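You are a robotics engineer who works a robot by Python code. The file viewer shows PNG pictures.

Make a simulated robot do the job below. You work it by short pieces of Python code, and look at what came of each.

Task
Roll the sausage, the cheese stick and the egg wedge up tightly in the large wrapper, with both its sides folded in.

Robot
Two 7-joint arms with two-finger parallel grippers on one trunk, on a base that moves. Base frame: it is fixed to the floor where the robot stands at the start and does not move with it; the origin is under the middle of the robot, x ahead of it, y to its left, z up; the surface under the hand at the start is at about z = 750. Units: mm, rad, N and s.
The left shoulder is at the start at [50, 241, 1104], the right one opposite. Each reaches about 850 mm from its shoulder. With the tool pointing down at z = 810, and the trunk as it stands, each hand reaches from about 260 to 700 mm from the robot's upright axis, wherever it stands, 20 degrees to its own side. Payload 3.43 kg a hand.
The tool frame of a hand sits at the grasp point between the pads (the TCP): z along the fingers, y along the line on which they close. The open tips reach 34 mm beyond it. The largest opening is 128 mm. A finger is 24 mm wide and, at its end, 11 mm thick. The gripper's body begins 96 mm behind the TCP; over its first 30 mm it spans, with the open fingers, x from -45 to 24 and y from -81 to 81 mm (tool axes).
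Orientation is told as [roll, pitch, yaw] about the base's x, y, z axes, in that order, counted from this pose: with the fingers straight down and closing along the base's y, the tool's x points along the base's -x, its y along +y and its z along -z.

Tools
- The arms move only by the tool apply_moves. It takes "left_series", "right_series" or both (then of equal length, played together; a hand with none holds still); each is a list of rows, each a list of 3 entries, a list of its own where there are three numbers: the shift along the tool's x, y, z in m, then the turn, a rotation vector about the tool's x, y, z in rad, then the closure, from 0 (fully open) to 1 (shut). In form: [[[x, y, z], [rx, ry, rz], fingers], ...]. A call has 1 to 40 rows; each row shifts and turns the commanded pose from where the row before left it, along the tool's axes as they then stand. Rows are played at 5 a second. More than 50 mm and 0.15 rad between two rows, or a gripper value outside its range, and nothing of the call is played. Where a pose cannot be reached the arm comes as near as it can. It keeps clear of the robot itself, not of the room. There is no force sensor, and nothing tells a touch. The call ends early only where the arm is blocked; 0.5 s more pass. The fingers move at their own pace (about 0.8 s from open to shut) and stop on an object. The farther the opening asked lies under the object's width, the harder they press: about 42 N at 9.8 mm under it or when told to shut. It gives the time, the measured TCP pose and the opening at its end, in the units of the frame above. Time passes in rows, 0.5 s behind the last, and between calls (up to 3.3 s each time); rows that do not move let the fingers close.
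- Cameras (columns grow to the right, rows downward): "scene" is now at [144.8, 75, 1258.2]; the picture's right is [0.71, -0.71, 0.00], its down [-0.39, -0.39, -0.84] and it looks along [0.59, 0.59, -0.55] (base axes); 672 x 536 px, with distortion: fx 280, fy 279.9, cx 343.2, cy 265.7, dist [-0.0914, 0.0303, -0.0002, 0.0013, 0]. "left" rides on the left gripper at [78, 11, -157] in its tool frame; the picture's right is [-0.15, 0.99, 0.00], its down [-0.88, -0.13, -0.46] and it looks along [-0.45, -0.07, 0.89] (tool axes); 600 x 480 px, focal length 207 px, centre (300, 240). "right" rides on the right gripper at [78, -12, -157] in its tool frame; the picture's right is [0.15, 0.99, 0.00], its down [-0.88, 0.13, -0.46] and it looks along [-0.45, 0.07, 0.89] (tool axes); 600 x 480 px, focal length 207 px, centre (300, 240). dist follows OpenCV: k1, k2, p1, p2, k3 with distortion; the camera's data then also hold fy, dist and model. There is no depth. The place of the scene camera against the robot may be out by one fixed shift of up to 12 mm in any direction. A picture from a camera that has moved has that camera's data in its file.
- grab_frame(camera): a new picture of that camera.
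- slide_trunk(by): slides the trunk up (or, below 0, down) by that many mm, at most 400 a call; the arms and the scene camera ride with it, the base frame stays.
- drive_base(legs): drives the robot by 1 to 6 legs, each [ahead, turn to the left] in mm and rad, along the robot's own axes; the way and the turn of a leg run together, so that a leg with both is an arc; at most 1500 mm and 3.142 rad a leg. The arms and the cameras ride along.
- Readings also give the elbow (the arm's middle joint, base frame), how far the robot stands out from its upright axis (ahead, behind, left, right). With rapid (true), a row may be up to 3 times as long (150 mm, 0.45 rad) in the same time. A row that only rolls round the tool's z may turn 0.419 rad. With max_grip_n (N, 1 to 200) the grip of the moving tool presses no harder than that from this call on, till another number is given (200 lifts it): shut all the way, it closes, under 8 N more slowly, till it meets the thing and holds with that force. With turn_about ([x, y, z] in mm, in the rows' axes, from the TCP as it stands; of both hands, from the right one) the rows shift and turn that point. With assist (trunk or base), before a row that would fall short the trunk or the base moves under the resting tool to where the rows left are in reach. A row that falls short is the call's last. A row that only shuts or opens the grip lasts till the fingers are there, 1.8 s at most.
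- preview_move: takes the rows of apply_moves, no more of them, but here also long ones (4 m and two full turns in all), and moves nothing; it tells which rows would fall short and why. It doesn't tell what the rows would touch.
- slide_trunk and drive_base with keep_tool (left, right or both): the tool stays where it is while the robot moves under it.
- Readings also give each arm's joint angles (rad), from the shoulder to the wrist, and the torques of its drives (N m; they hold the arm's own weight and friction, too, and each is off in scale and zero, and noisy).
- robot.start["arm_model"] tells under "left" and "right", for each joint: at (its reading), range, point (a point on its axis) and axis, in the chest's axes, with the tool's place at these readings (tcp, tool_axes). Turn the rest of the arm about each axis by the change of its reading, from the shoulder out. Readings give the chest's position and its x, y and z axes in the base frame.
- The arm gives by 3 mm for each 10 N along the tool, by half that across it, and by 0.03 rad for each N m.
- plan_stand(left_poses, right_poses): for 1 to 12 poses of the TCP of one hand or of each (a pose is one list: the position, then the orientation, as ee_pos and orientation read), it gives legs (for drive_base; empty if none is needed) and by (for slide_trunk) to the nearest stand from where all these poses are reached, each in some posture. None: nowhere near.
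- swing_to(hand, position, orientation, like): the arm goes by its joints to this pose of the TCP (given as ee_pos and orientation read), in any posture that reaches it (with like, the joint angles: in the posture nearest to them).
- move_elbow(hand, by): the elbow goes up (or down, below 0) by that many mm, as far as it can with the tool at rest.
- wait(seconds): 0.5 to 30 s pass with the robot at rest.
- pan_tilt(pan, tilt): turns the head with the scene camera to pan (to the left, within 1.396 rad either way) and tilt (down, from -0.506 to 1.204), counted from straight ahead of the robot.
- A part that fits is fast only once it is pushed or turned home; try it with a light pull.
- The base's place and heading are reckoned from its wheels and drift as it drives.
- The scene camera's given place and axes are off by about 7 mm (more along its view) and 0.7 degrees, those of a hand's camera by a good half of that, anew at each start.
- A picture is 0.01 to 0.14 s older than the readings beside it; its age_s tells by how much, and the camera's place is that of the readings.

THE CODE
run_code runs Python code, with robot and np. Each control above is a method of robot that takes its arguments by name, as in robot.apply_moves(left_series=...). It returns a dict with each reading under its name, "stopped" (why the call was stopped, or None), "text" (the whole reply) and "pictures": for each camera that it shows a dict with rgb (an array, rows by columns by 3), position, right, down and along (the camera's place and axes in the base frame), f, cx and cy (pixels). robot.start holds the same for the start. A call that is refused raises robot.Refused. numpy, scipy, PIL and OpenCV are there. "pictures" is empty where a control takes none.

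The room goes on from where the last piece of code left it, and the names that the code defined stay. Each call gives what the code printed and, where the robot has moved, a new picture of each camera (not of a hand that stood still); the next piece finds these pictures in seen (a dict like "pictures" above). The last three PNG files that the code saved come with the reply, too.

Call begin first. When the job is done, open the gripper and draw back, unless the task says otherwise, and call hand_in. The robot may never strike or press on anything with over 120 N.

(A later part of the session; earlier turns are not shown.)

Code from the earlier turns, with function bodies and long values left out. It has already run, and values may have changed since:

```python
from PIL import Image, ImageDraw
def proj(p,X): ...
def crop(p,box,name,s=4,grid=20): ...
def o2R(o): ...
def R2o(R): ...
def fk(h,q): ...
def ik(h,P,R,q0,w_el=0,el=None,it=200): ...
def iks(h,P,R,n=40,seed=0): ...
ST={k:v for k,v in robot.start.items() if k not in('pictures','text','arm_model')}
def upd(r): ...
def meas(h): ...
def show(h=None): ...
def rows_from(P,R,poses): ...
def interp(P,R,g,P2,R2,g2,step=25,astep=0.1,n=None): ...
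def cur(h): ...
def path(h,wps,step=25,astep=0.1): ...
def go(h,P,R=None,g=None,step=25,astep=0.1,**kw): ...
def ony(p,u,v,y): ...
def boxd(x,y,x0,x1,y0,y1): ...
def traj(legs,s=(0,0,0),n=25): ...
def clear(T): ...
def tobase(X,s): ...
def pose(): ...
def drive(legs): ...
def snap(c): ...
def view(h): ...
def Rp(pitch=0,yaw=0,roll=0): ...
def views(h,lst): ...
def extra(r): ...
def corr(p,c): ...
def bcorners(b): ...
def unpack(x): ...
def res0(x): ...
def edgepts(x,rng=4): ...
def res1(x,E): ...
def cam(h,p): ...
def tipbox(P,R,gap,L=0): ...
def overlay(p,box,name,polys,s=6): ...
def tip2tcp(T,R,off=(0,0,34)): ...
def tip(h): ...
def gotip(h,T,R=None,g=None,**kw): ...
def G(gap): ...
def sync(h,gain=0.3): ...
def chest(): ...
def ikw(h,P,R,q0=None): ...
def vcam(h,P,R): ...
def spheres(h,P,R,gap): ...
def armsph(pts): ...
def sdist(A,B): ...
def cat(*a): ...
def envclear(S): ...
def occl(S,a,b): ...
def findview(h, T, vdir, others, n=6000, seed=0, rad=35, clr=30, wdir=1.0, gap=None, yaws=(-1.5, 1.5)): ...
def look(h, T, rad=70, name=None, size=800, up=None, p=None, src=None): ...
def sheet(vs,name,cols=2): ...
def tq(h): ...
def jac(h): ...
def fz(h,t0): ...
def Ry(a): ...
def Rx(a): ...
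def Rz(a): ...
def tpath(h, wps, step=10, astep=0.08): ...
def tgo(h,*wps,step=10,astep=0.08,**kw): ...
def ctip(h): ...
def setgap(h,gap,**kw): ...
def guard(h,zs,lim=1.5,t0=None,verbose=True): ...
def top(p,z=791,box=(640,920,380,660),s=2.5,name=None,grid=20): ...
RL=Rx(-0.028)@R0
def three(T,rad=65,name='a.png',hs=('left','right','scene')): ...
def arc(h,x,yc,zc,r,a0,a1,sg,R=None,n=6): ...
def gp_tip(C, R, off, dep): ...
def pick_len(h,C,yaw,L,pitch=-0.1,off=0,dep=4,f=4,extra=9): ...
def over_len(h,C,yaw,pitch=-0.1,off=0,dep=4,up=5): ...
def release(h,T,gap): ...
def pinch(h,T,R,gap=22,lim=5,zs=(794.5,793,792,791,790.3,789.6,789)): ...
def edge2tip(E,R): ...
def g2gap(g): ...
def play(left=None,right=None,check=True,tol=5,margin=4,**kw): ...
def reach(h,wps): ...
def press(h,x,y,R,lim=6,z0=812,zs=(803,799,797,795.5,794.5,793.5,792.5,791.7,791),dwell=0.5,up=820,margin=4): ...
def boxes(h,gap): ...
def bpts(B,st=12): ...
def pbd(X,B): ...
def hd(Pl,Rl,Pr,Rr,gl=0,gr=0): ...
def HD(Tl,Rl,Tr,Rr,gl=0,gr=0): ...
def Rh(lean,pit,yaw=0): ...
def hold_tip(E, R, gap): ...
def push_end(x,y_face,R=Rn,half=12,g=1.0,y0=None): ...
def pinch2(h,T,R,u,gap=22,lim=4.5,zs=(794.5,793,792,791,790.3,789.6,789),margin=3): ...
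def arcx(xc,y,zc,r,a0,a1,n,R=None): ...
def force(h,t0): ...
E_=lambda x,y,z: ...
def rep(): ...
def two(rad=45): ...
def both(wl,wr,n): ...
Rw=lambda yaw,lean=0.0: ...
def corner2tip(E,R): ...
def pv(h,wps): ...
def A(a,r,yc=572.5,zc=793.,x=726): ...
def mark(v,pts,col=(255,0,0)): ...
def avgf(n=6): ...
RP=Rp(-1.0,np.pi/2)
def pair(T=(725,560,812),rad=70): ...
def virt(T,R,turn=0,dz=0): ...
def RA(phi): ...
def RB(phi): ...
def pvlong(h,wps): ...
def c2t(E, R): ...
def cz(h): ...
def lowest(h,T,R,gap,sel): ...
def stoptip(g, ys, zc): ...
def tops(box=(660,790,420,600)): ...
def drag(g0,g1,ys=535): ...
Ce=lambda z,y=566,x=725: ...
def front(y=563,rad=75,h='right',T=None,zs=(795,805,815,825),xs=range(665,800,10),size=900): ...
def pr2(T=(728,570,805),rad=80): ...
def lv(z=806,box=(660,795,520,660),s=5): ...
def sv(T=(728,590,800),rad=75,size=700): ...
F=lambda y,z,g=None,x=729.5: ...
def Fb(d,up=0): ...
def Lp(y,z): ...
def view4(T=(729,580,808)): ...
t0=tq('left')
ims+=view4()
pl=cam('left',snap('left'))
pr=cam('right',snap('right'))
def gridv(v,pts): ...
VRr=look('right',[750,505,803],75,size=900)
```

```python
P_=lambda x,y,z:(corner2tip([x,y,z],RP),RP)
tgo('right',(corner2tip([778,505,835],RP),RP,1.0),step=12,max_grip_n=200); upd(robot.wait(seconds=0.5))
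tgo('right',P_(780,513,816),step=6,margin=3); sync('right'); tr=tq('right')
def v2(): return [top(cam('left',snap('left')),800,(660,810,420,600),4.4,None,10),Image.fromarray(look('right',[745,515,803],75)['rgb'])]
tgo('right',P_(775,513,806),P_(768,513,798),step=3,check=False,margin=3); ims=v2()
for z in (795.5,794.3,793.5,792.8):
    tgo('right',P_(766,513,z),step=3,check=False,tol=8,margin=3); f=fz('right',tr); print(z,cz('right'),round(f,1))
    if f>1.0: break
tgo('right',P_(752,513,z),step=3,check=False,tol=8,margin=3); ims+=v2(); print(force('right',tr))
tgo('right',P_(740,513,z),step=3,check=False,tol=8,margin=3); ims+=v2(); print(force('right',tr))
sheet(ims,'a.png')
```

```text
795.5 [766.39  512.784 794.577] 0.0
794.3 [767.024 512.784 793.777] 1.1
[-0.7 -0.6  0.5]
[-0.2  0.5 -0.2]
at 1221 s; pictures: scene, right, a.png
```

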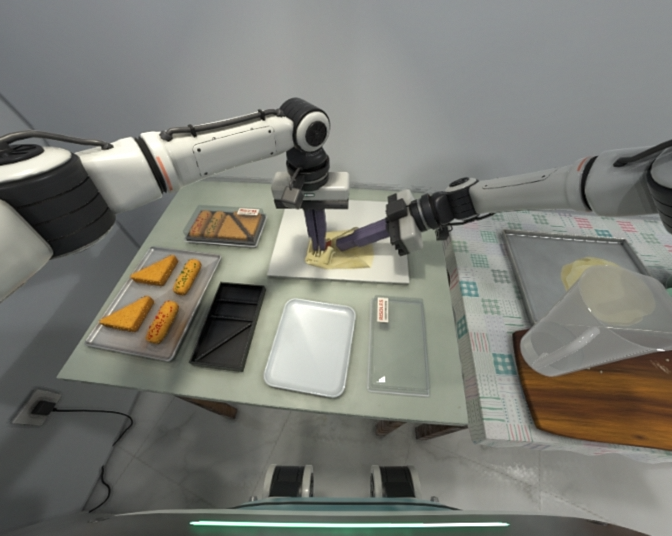

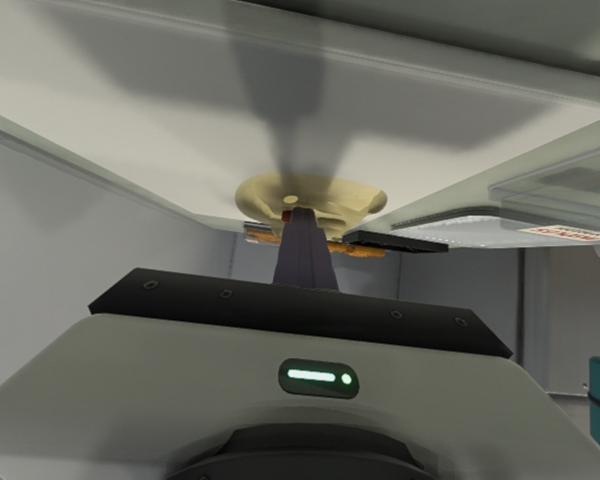

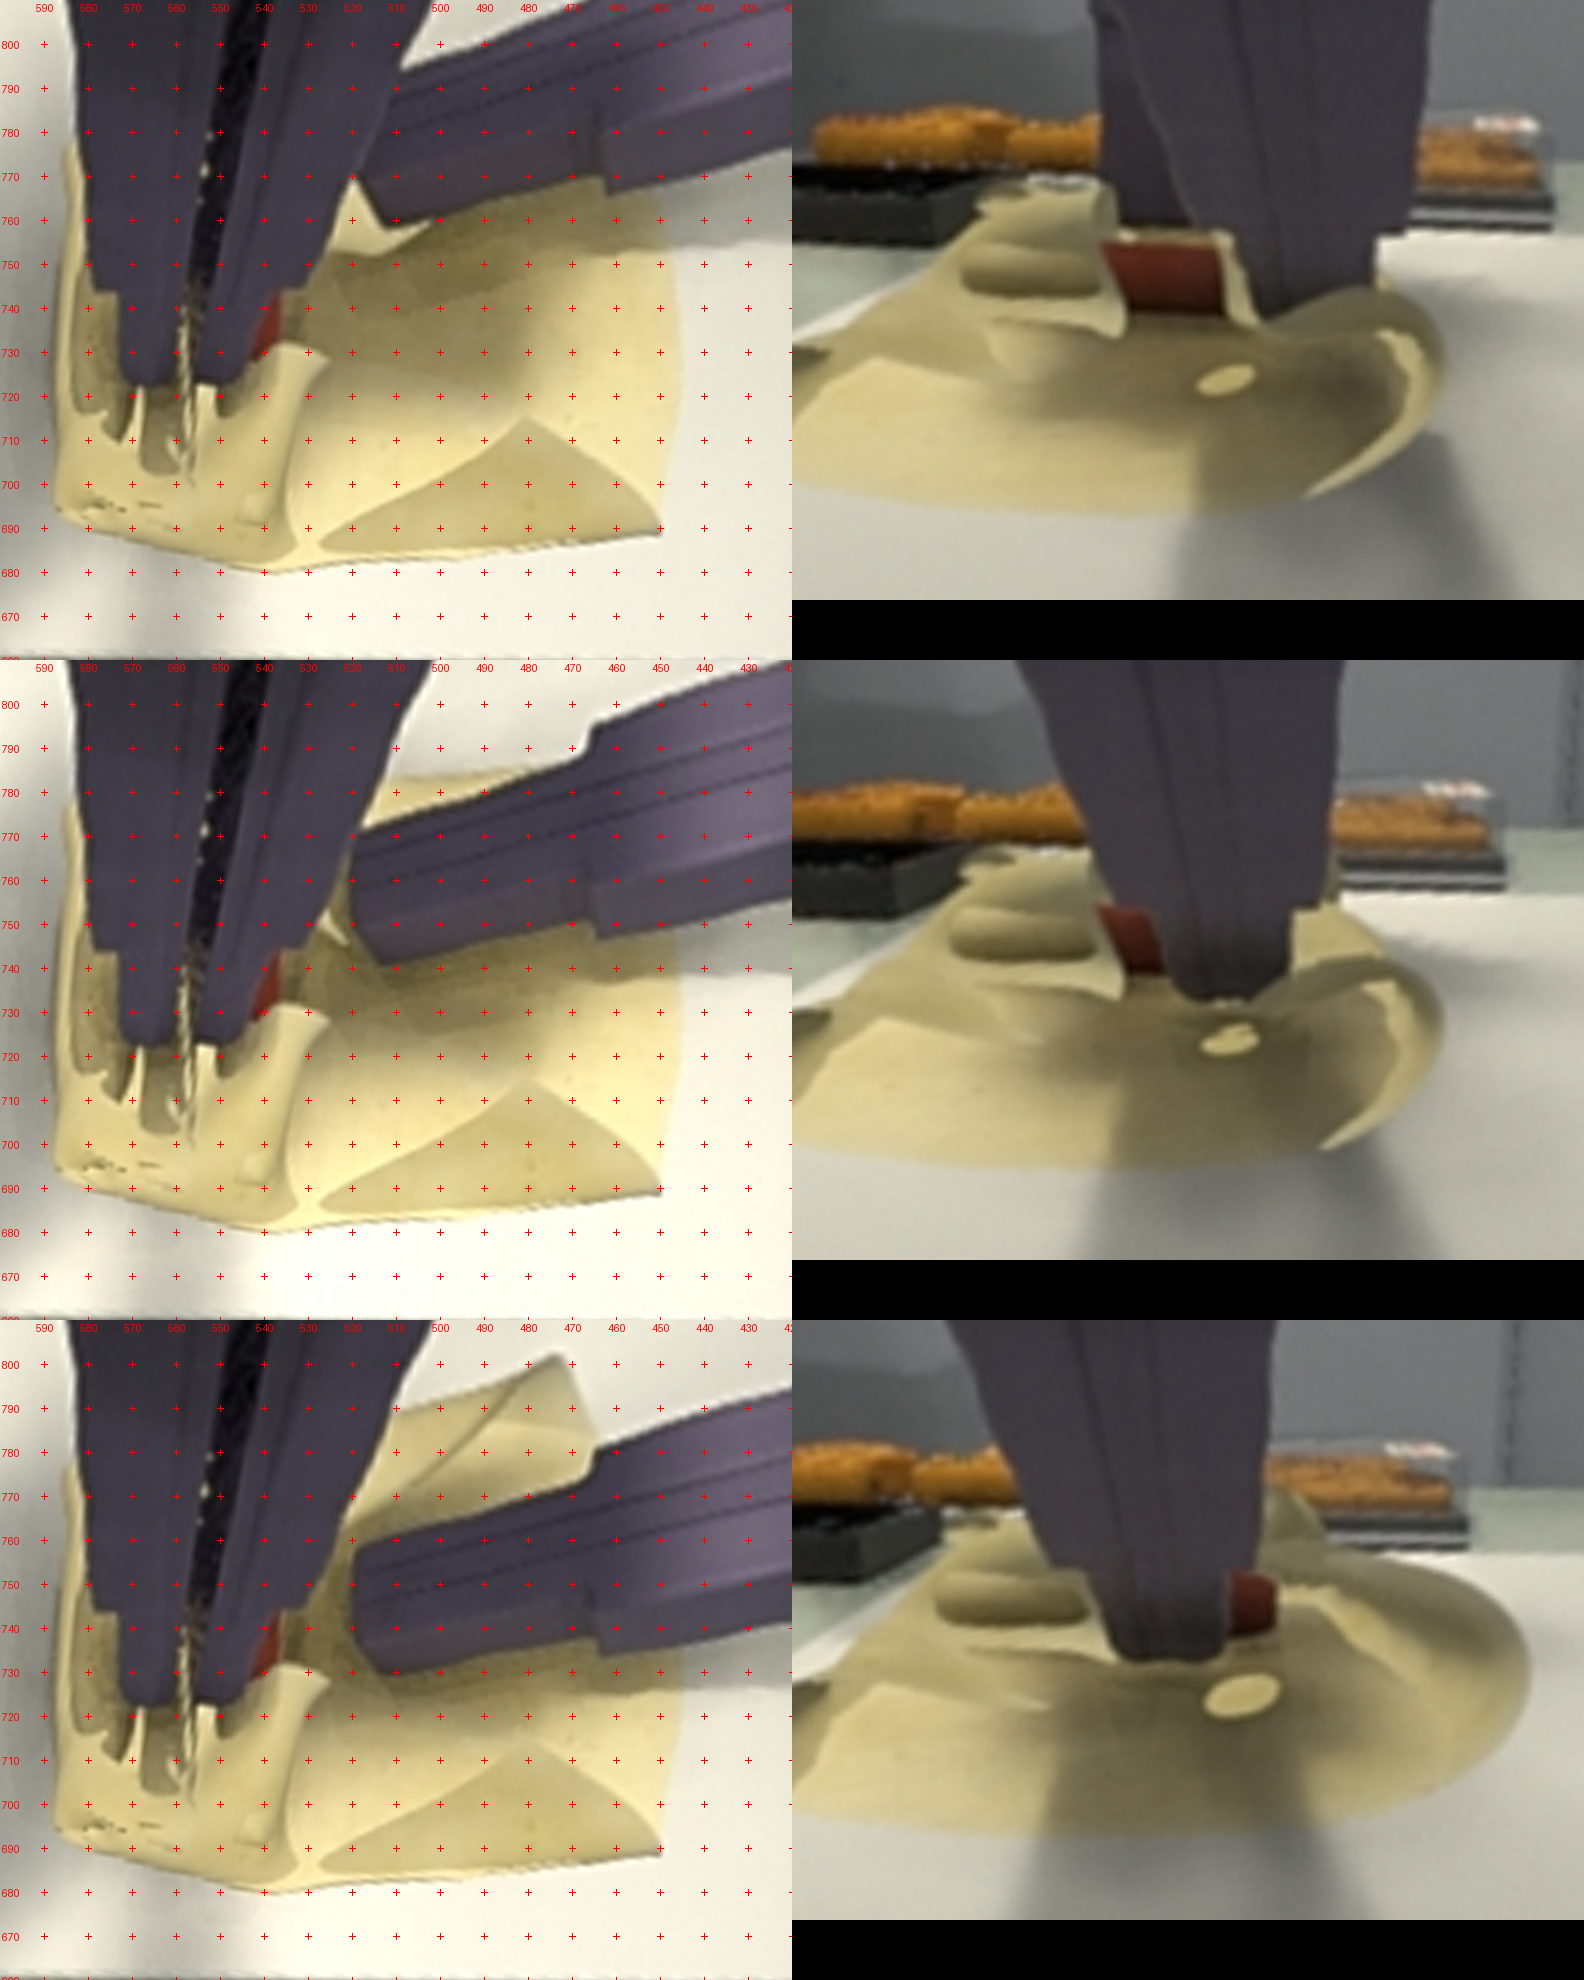

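```python
tgo('right',P_(740,511,815),P_(770,508,822),P_(784,510,816),step=8,margin=3); tr=tq('right')
tgo('right',P_(779,511,806),P_(771,511,798),step=3,check=False,margin=3)
for z in (795,793.6,792.8,792.2,791.6):
    tgo('right',P_(769,511,z),step=3,check=False,tol=8,margin=3); f=fz('right',tr); print(z,cz('right'),round(f,1))
    if f>2.2: break
ZD=z; ims=v2()
tgo('right',P_(757,511,z),step=3,check=False,tol=8,margin=3); ims+=v2(); print(force('right',tr))
tgo('right',P_(745,512,z),step=3,check=False,tol=8,margin=3); ims+=v2(); print(force('right',tr))
sheet(ims,'a.png')
```

```text
795 [769.721 510.312 794.799] 0.5
793.6 [768.489 511.855 794.255] 1.8
792.8 [768.465 511.911 794.099] 2.8
[-1.2  0.5 -2.6]
[-1.8  0.  -3.2]
at 1229 s; pictures: scene, right, a.png
```

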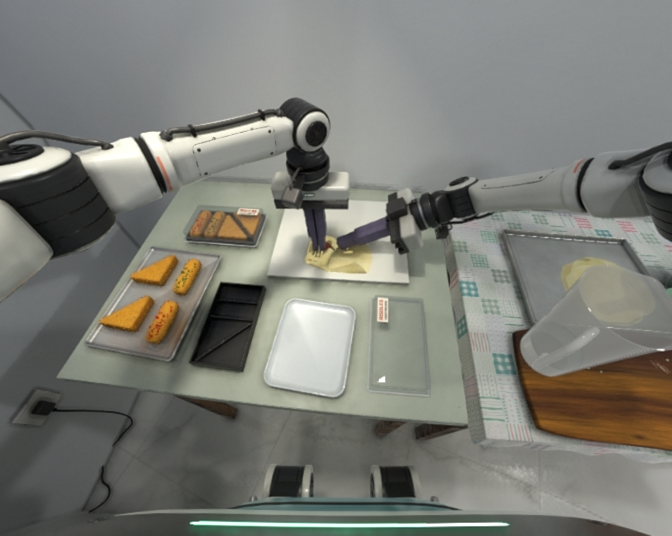

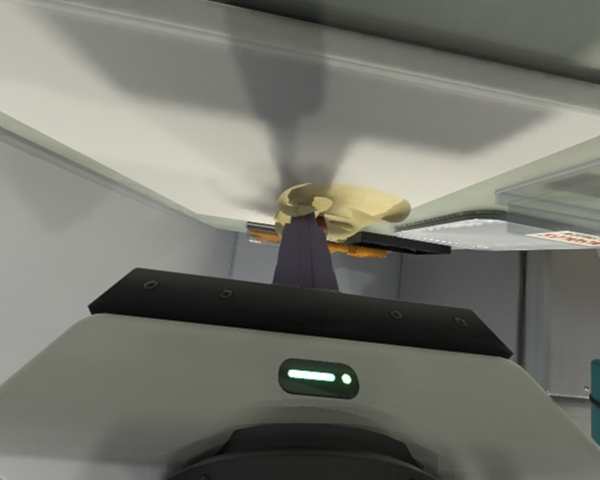

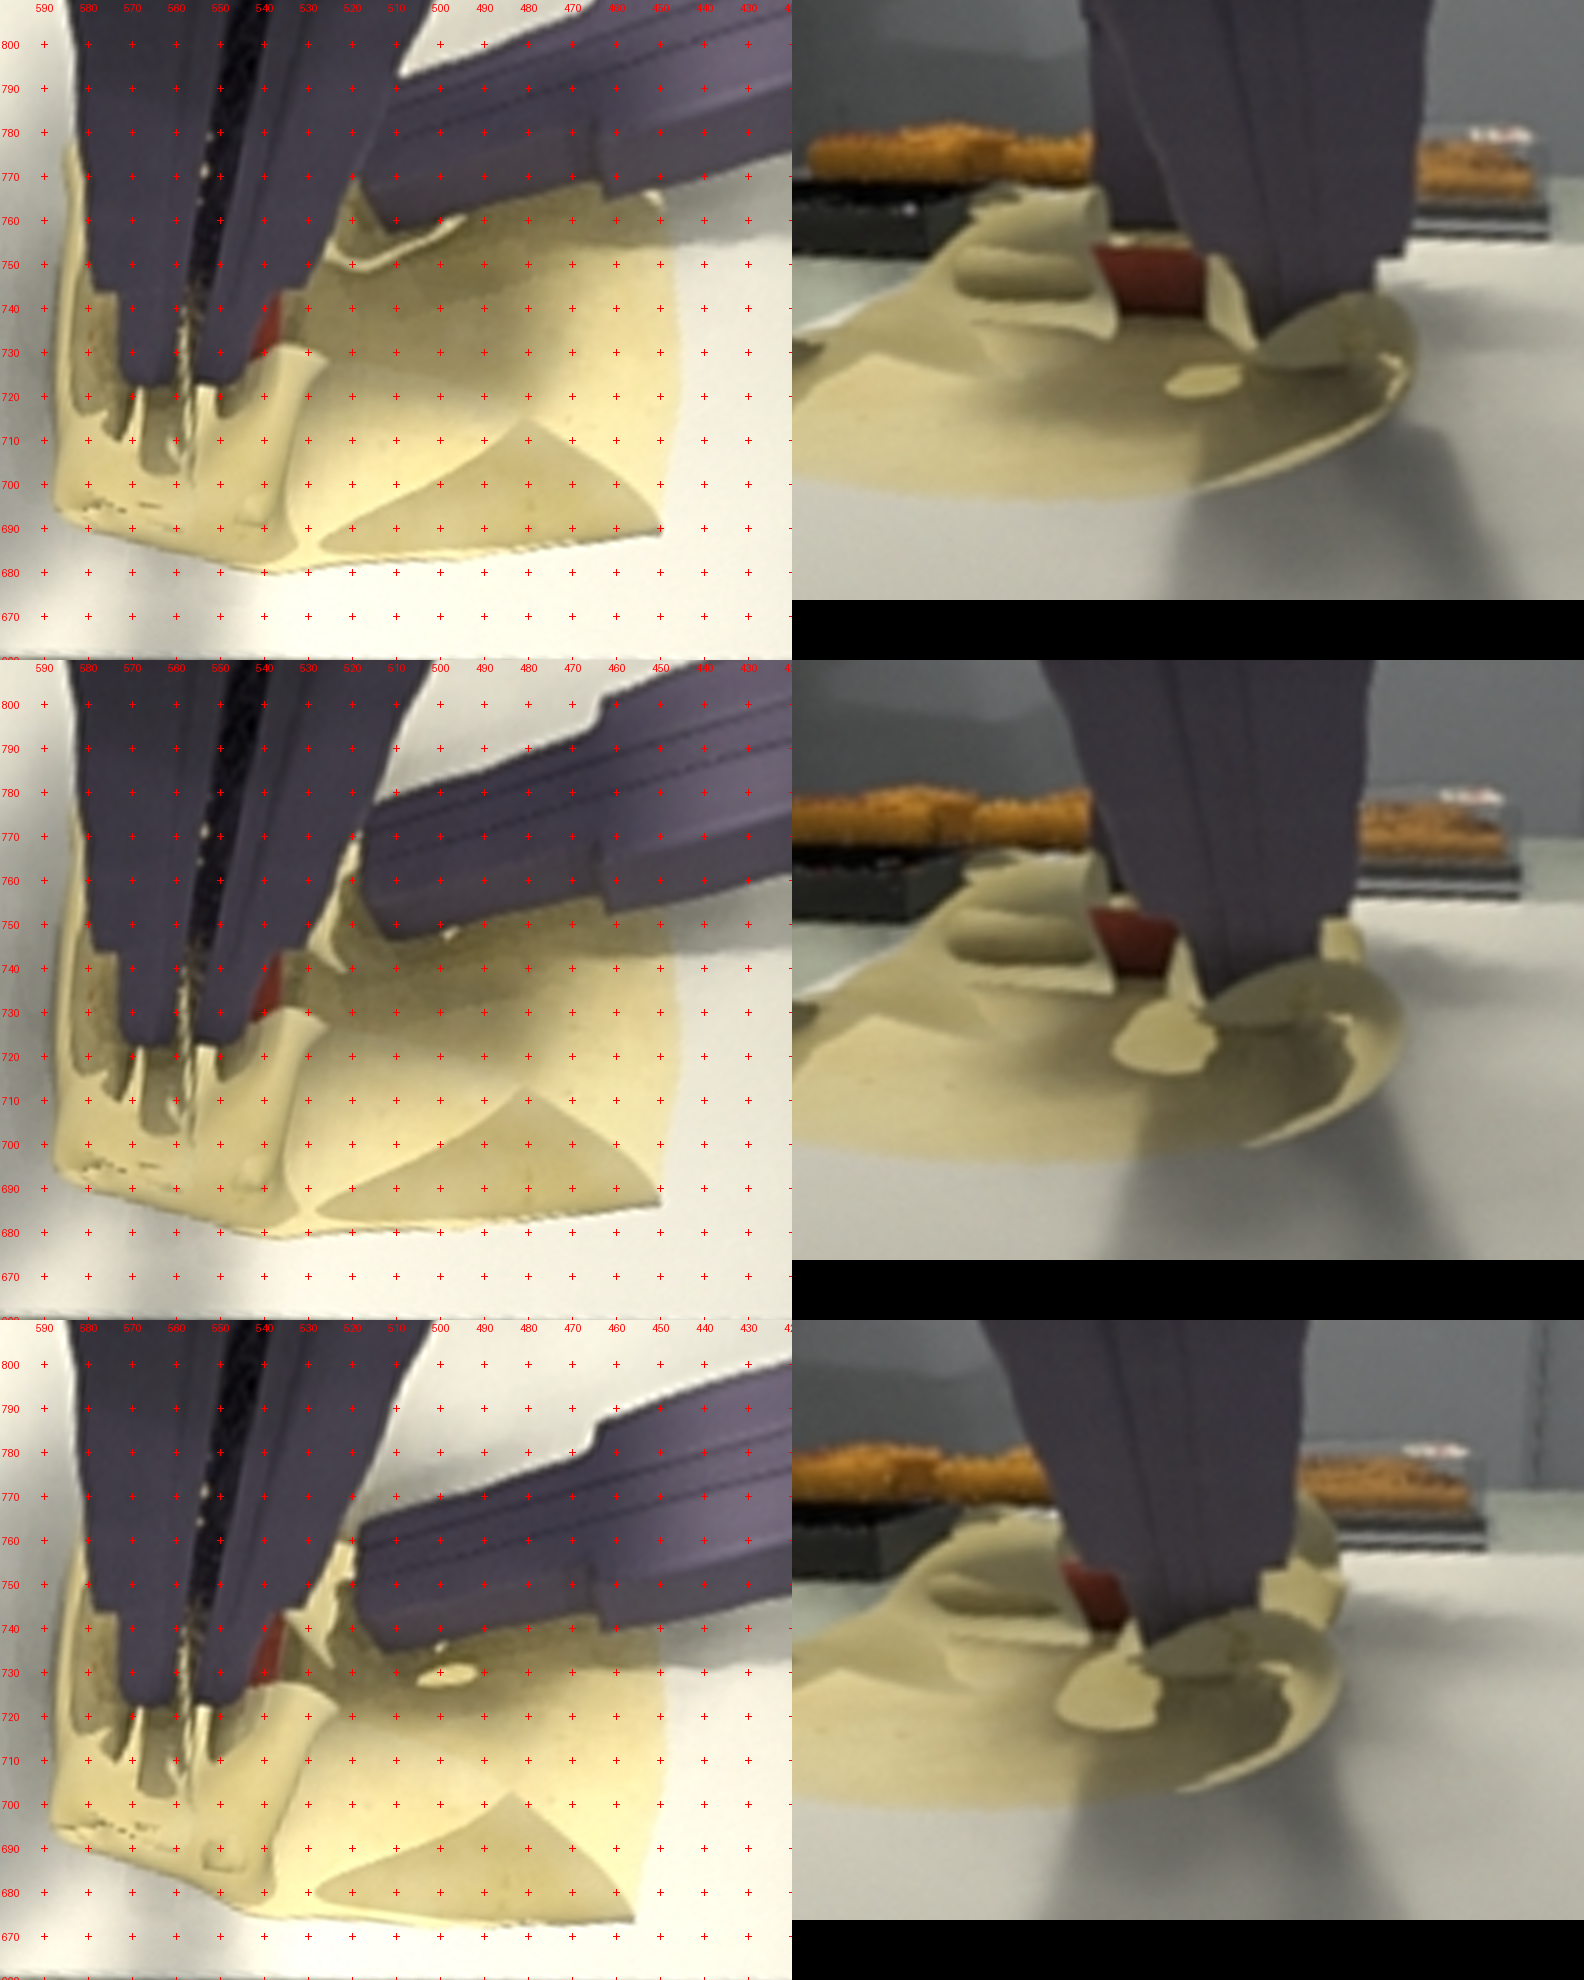

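```python
tgo('right',P_(756,513,ZD),step=3,check=False,tol=8,margin=3); ims=v2()
tgo('right',P_(756,513,800),P_(756,505,815),P_(750,465,845),step=5,check=False,margin=3); upd(robot.wait(seconds=1)); ims+=v2()
sheet(ims,'a.png')
```

```text
at 1235 s; pictures: scene, right, a.png
```

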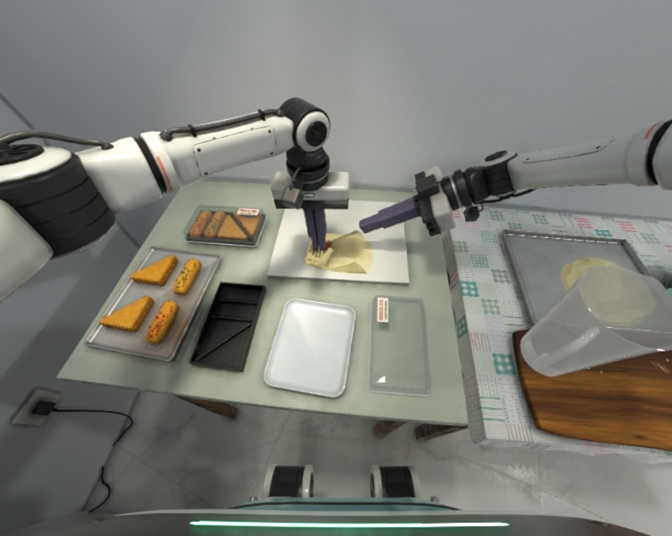

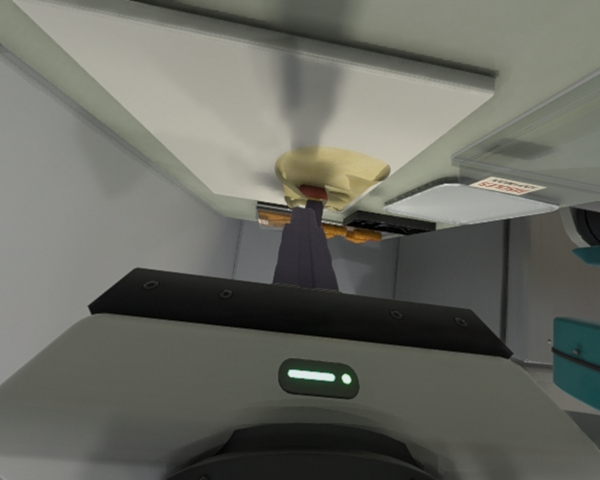

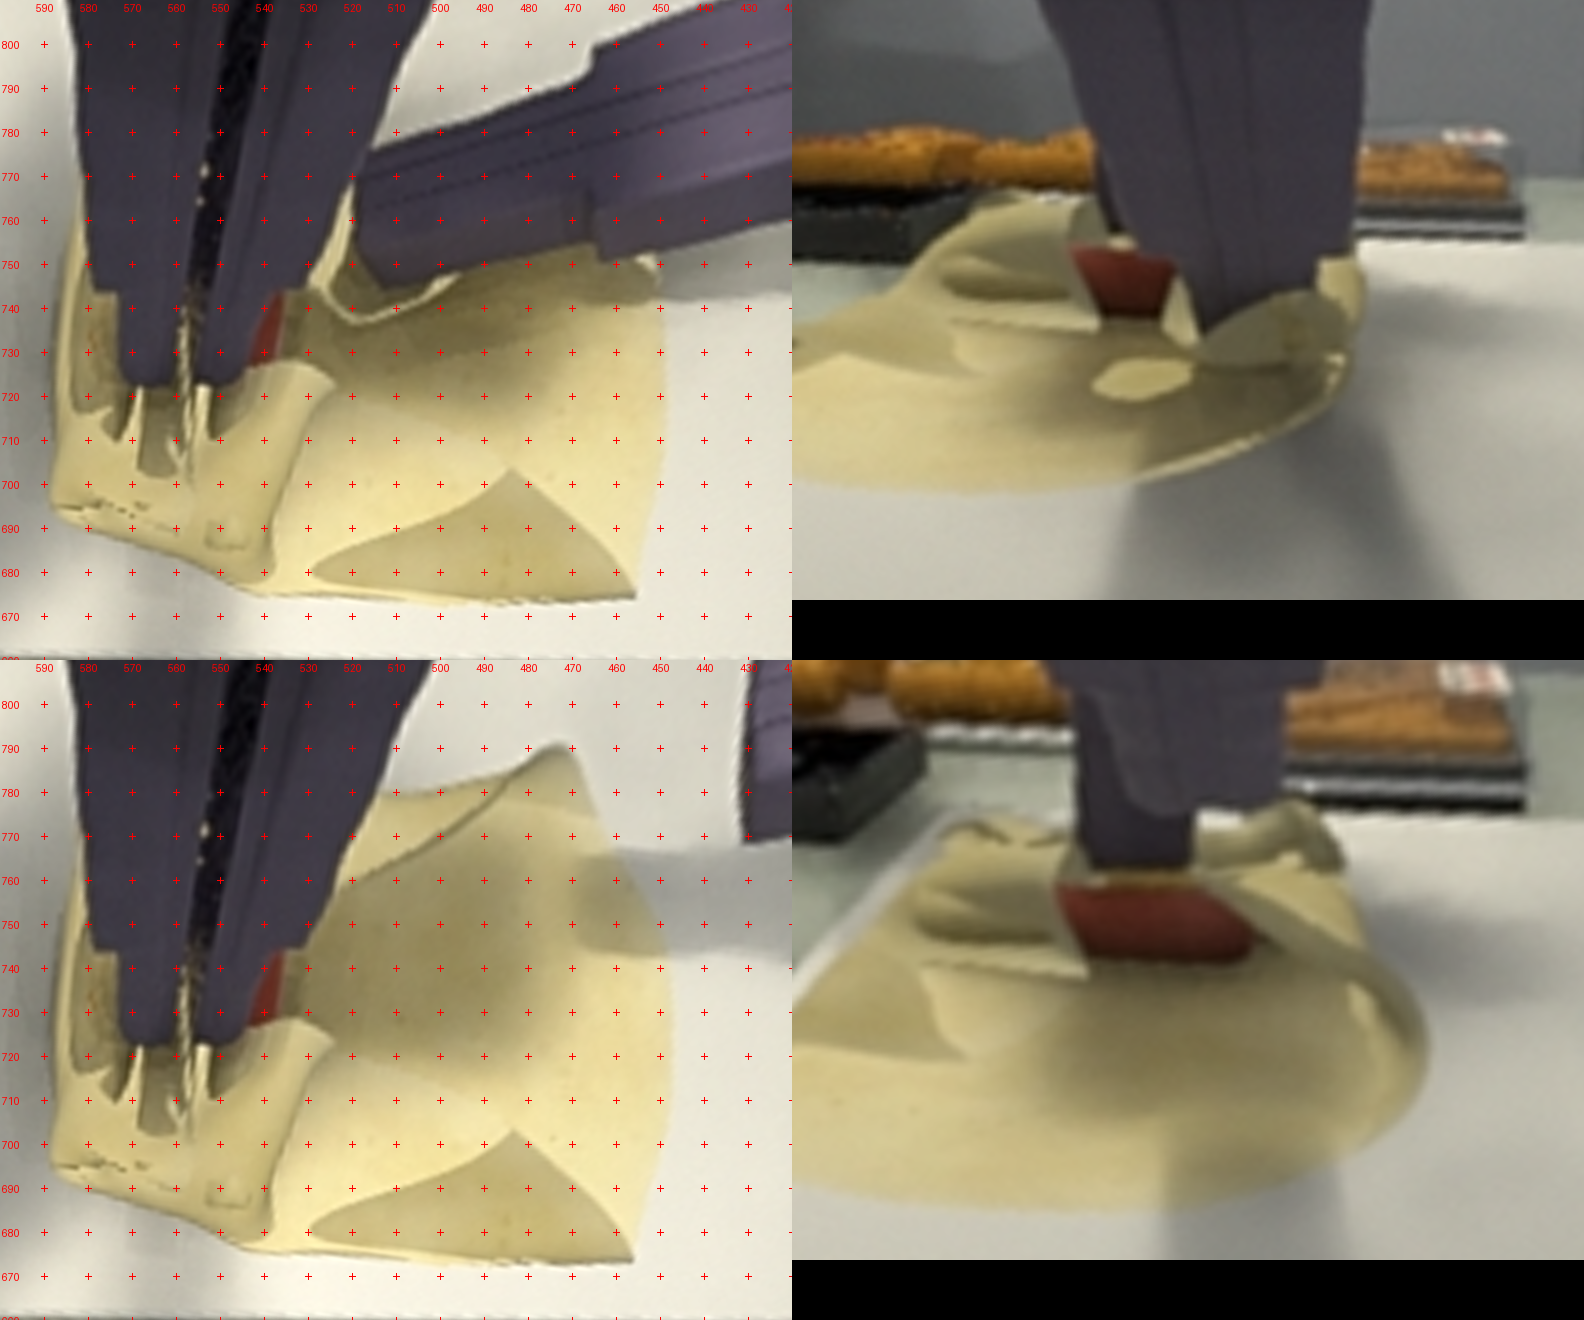

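```python
tgo('right',P_(722,468,830),P_(722,468,799),step=8,margin=3); sync('right'); tr=tq('right')
for z in (794.5,793,792.2,791.5,791):
    tgo('right',P_(722,468,z),step=3,check=False,tol=8,margin=3); f=fz('right',tr); print(z,cz('right'),round(f,1))
    if f>2.2: break
tgo('right',P_(738,466,z),step=3,check=False,tol=8,margin=3)
tgo('right',P_(738,466,802),P_(770,440,835),step=6,check=False,margin=3)
setgap('right',44,max_grip_n=200); upd(robot.wait(seconds=0.5))
pl=cam('left',snap('left')); pr=cam('right',snap('right')); print(pl['position'],pr['position'])
sheet([top(pl,805,(660,820,420,600),5,None,10),front(480,60,T=[760,480,803],xs=range(715,820,10))],'a.png')
```

```text
794.5 [722.621 468.483 794.277] 0.7
793 [722.021 467.24  793.621] 1.9
792.2 [722.055 467.197 793.666] 4.1
[ 648.707  577.847 1003.481] [782.122 242.457 888.112]
at 1244 s; pictures: scene, right, a.png
```

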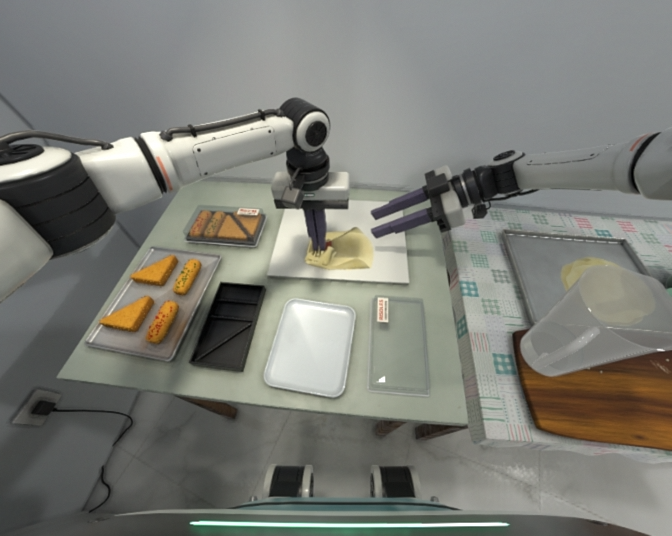

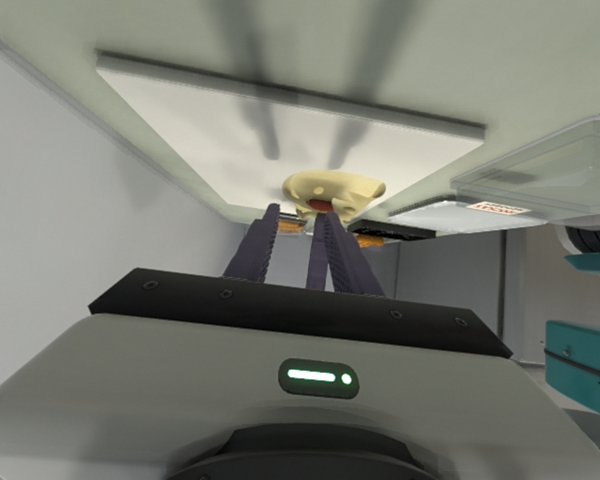

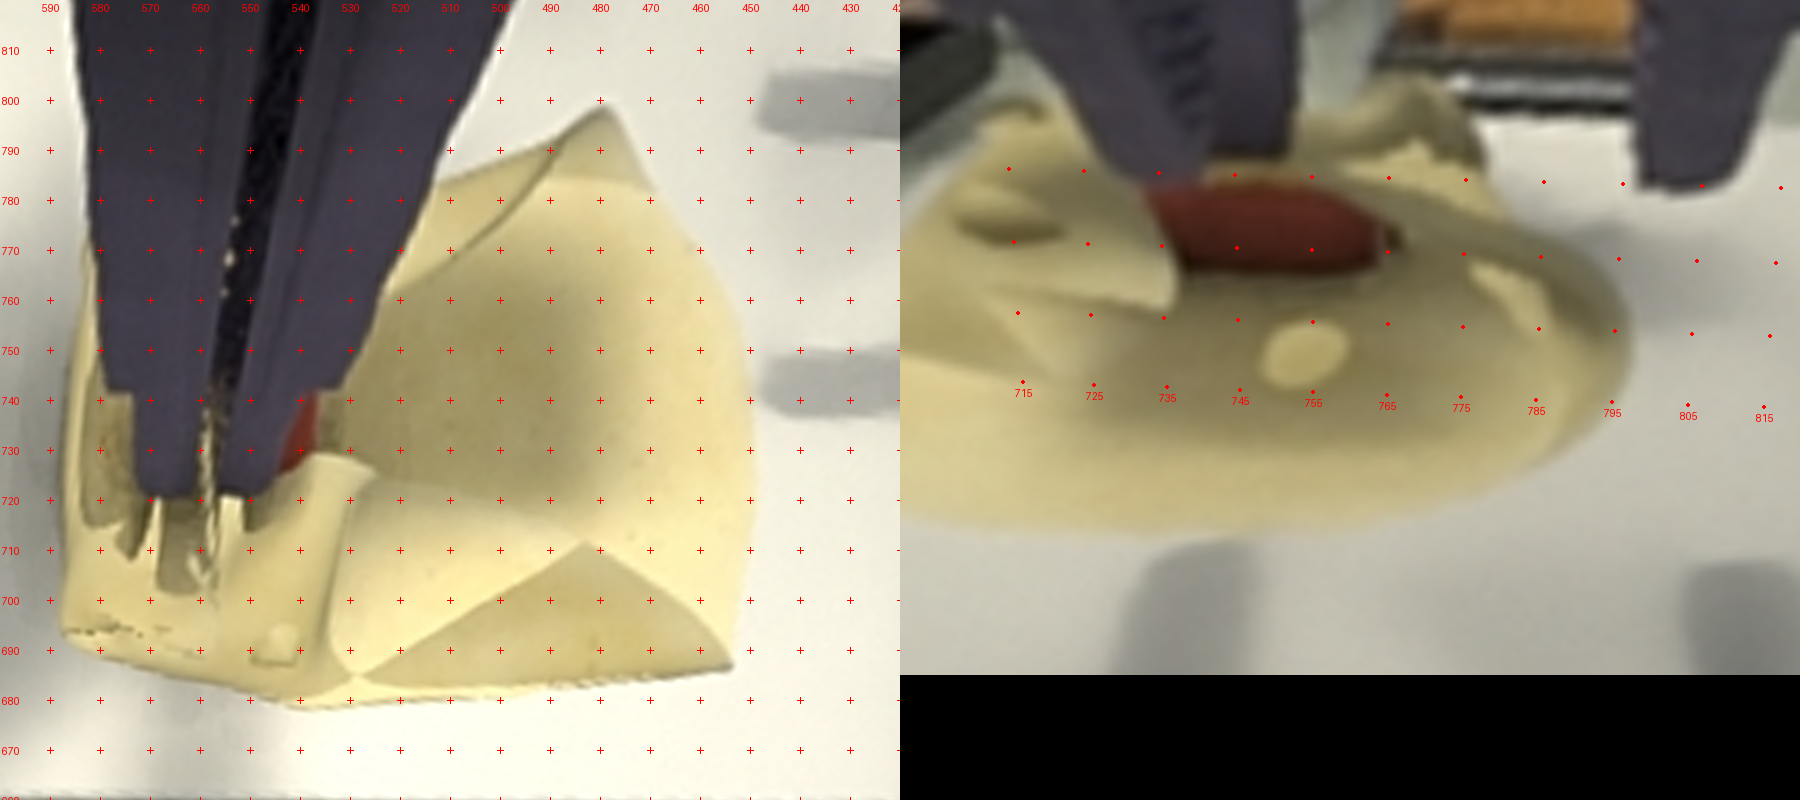

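```python
tgo('right',P_(789,462,812),P_(789,470,800),P_(789,488,797.5),step=6,margin=3); ims=v2()
for g,x in ((32,790),(20,791.5),(8,792.5)):
    tgo('right',(P_(x,488,797.5)[0],RP,G(g)),step=3,max_grip_n=10,check=False,margin=3)
go('right',None,None,1.0,check=False); upd(robot.wait(seconds=0.8)); print(ST['right_finger_gap'],cz('right'))
def v3(T=(760,495,803)): return [top(cam('left',snap('left')),800,(660,810,420,600),4.4,None,10),Image.fromarray(look('right',T,75)['rgb'])]
ims+=v3(); sheet(ims,'a.png')
```

```text
1.7 [793.175 488.983 796.676]
at 1251 s; pictures: scene, right, a.png
```

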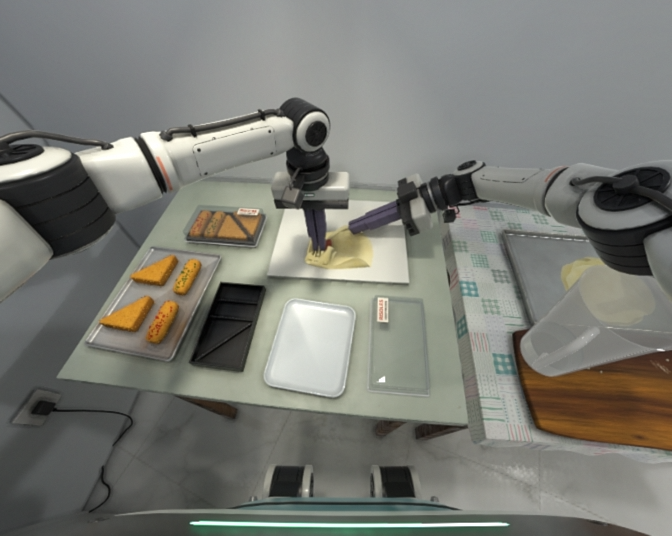

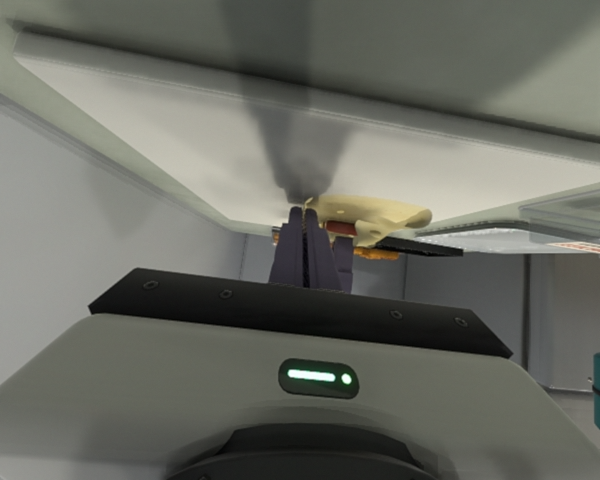

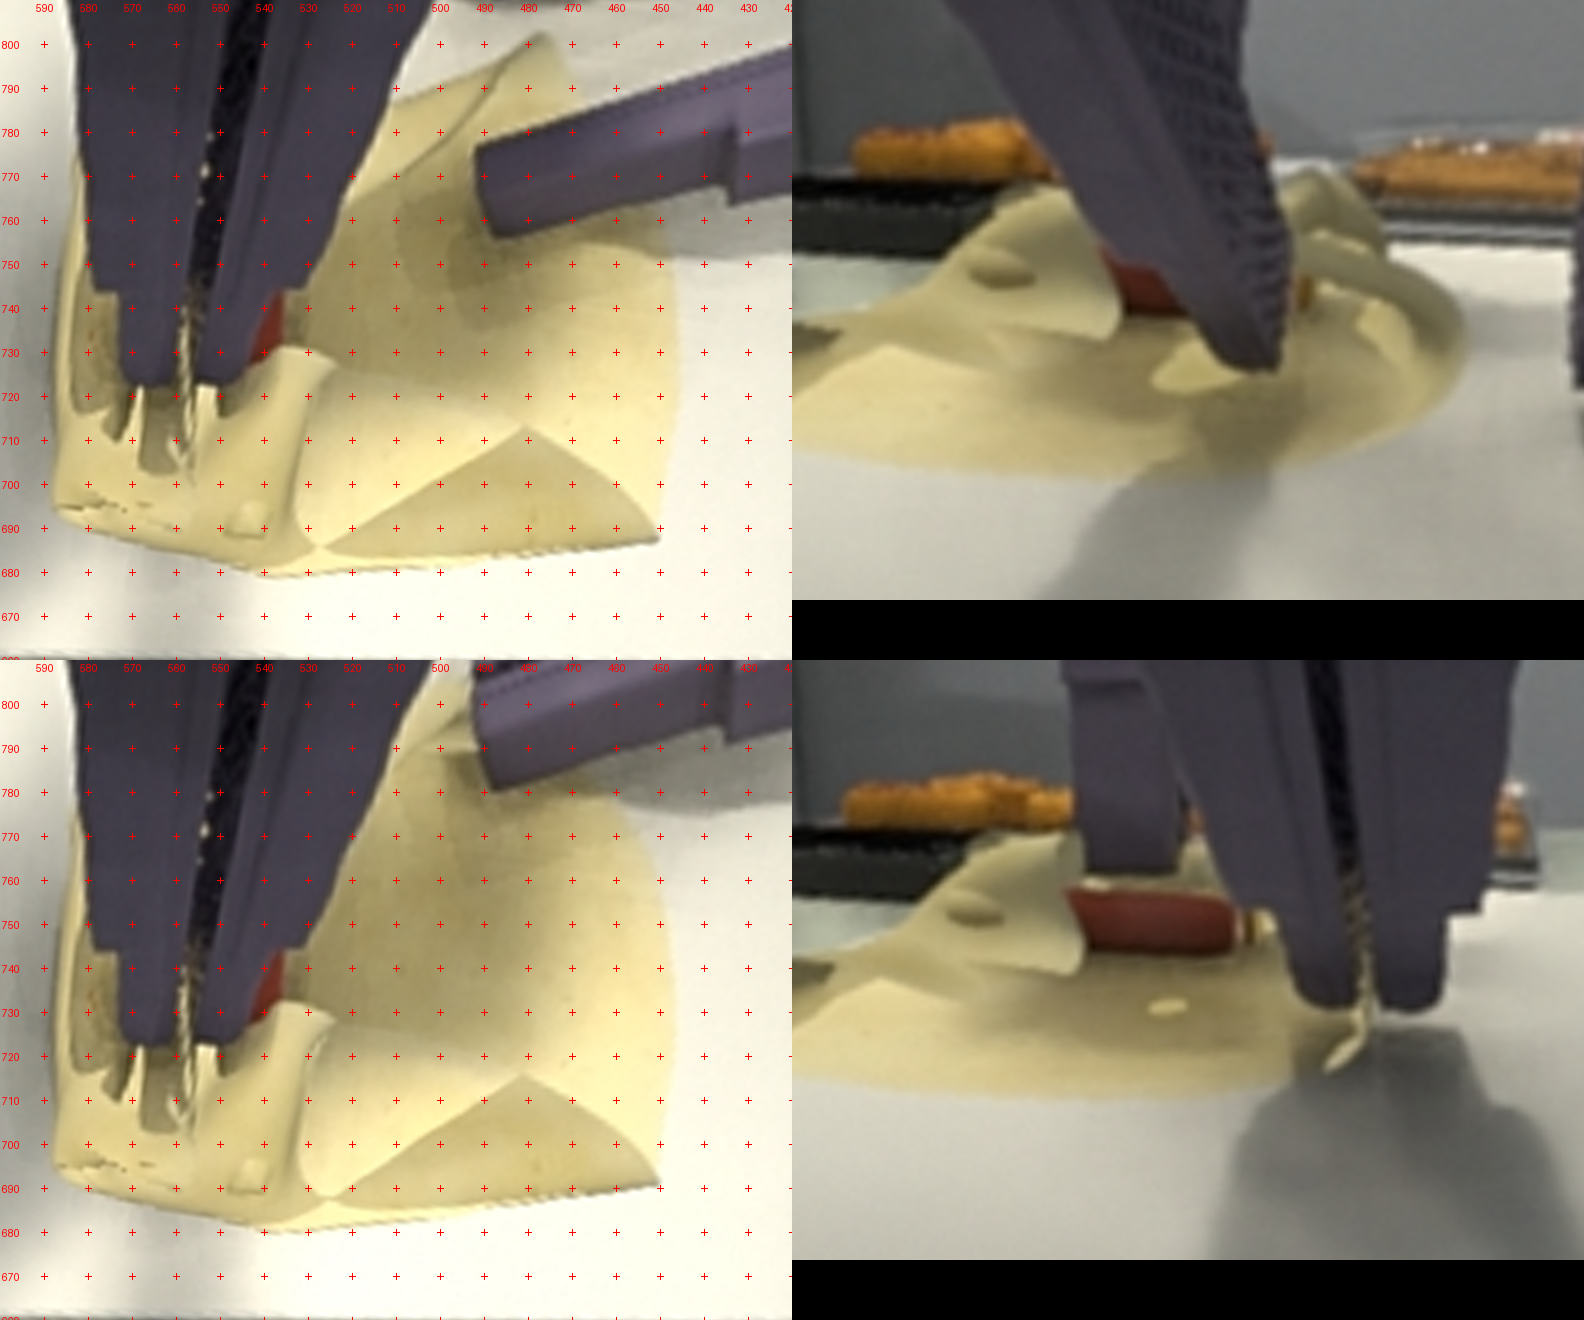

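```python
tgo('right',P_(790,489,803),P_(782,489,812),P_(770,490,816),step=4,check=False,margin=3); ims=v3((745,500,803))
tgo('right',P_(757,491,813),P_(748,491,805),P_(744,491,798),step=4,check=False,margin=3); ims+=v3((745,500,803))
print(ST['right_finger_gap'],cz('right'),ST['right_elbow']); sheet(ims,'a.png')
```

```text
1.7 [745.175 491.383 796.576] [538.2, 165.5, 1144.7]
at 1256 s; pictures: scene, right, a.png
```

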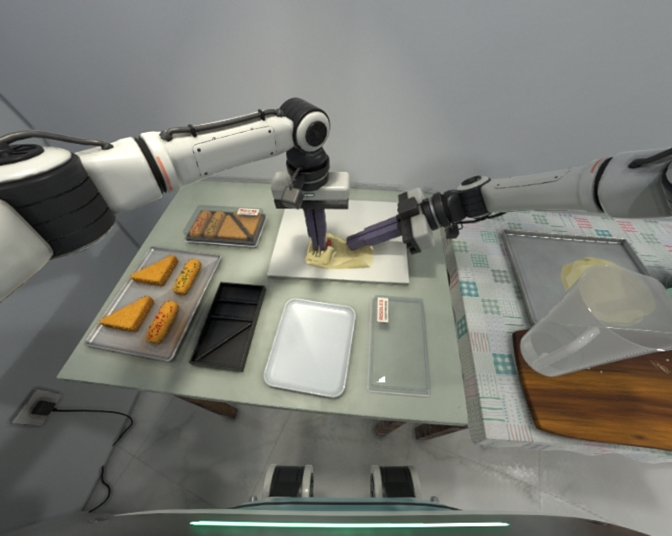

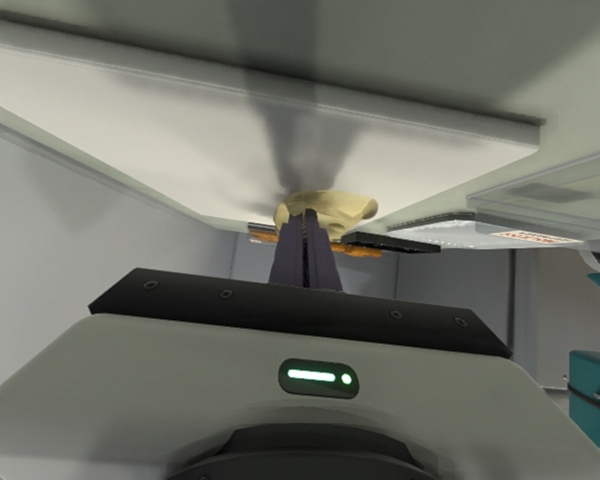

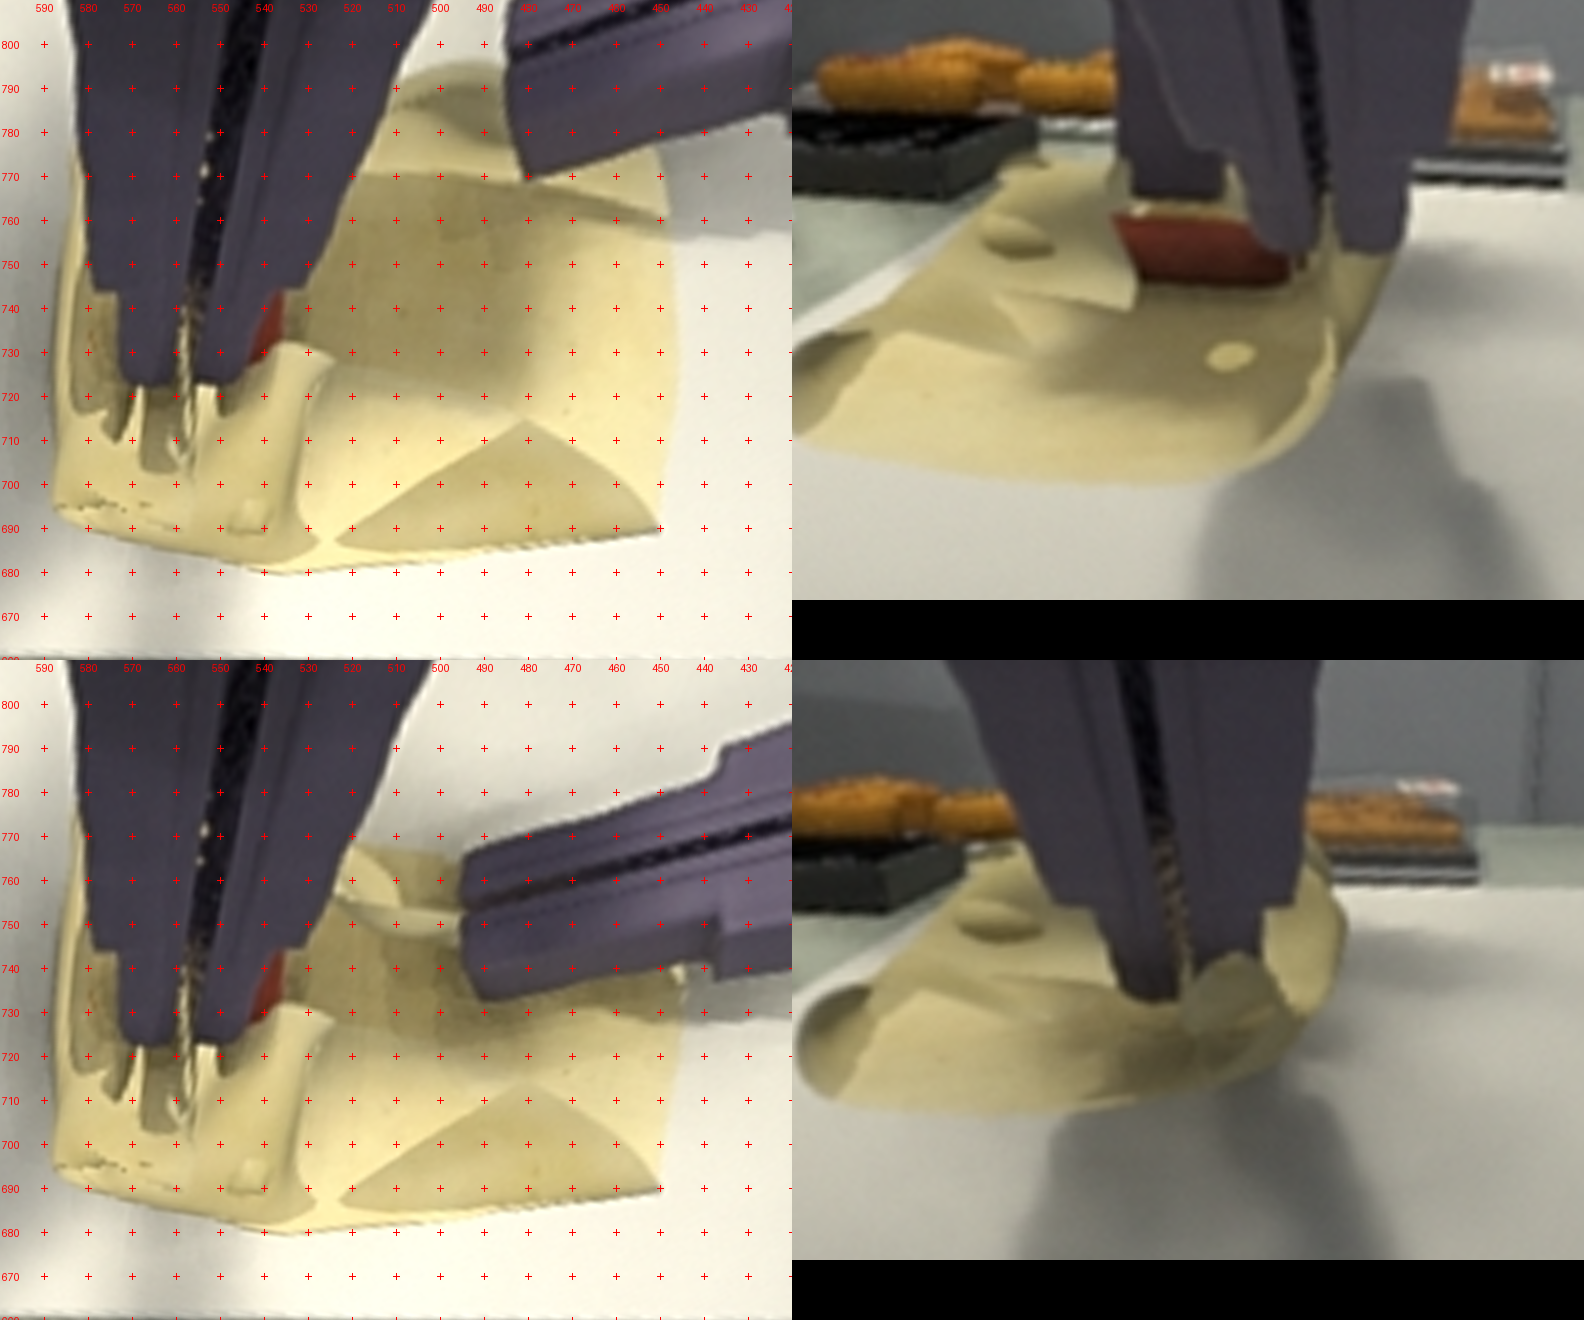

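```python
tr=tq('right')
for z in (795.5,794,793.2):
    tgo('right',P_(744,491,z),step=3,check=False,tol=8,margin=3); f=fz('right',tr); print(z,cz('right'),round(f,1))
ZD=z; ims=[]
for g in (7,14,24,36):
    tgo('right',(P_(744-(g-1.7)/2,491,ZD)[0],RP,G(g)),step=2,check=False,tol=8,max_grip_n=200,margin=3)
    if g in (14,36): ims+=v3((745,500,803))
print(ST['right_finger_gap']); sheet(ims,'a.png')
```

```text
795.5 [746.354 490.383 794.577] 2.7
794 [746.367 490.368 794.144] 4.0
793.2 [745.567 490.168 794.144] 4.2
35.8
at 1261 s; pictures: scene, right, a.png
```

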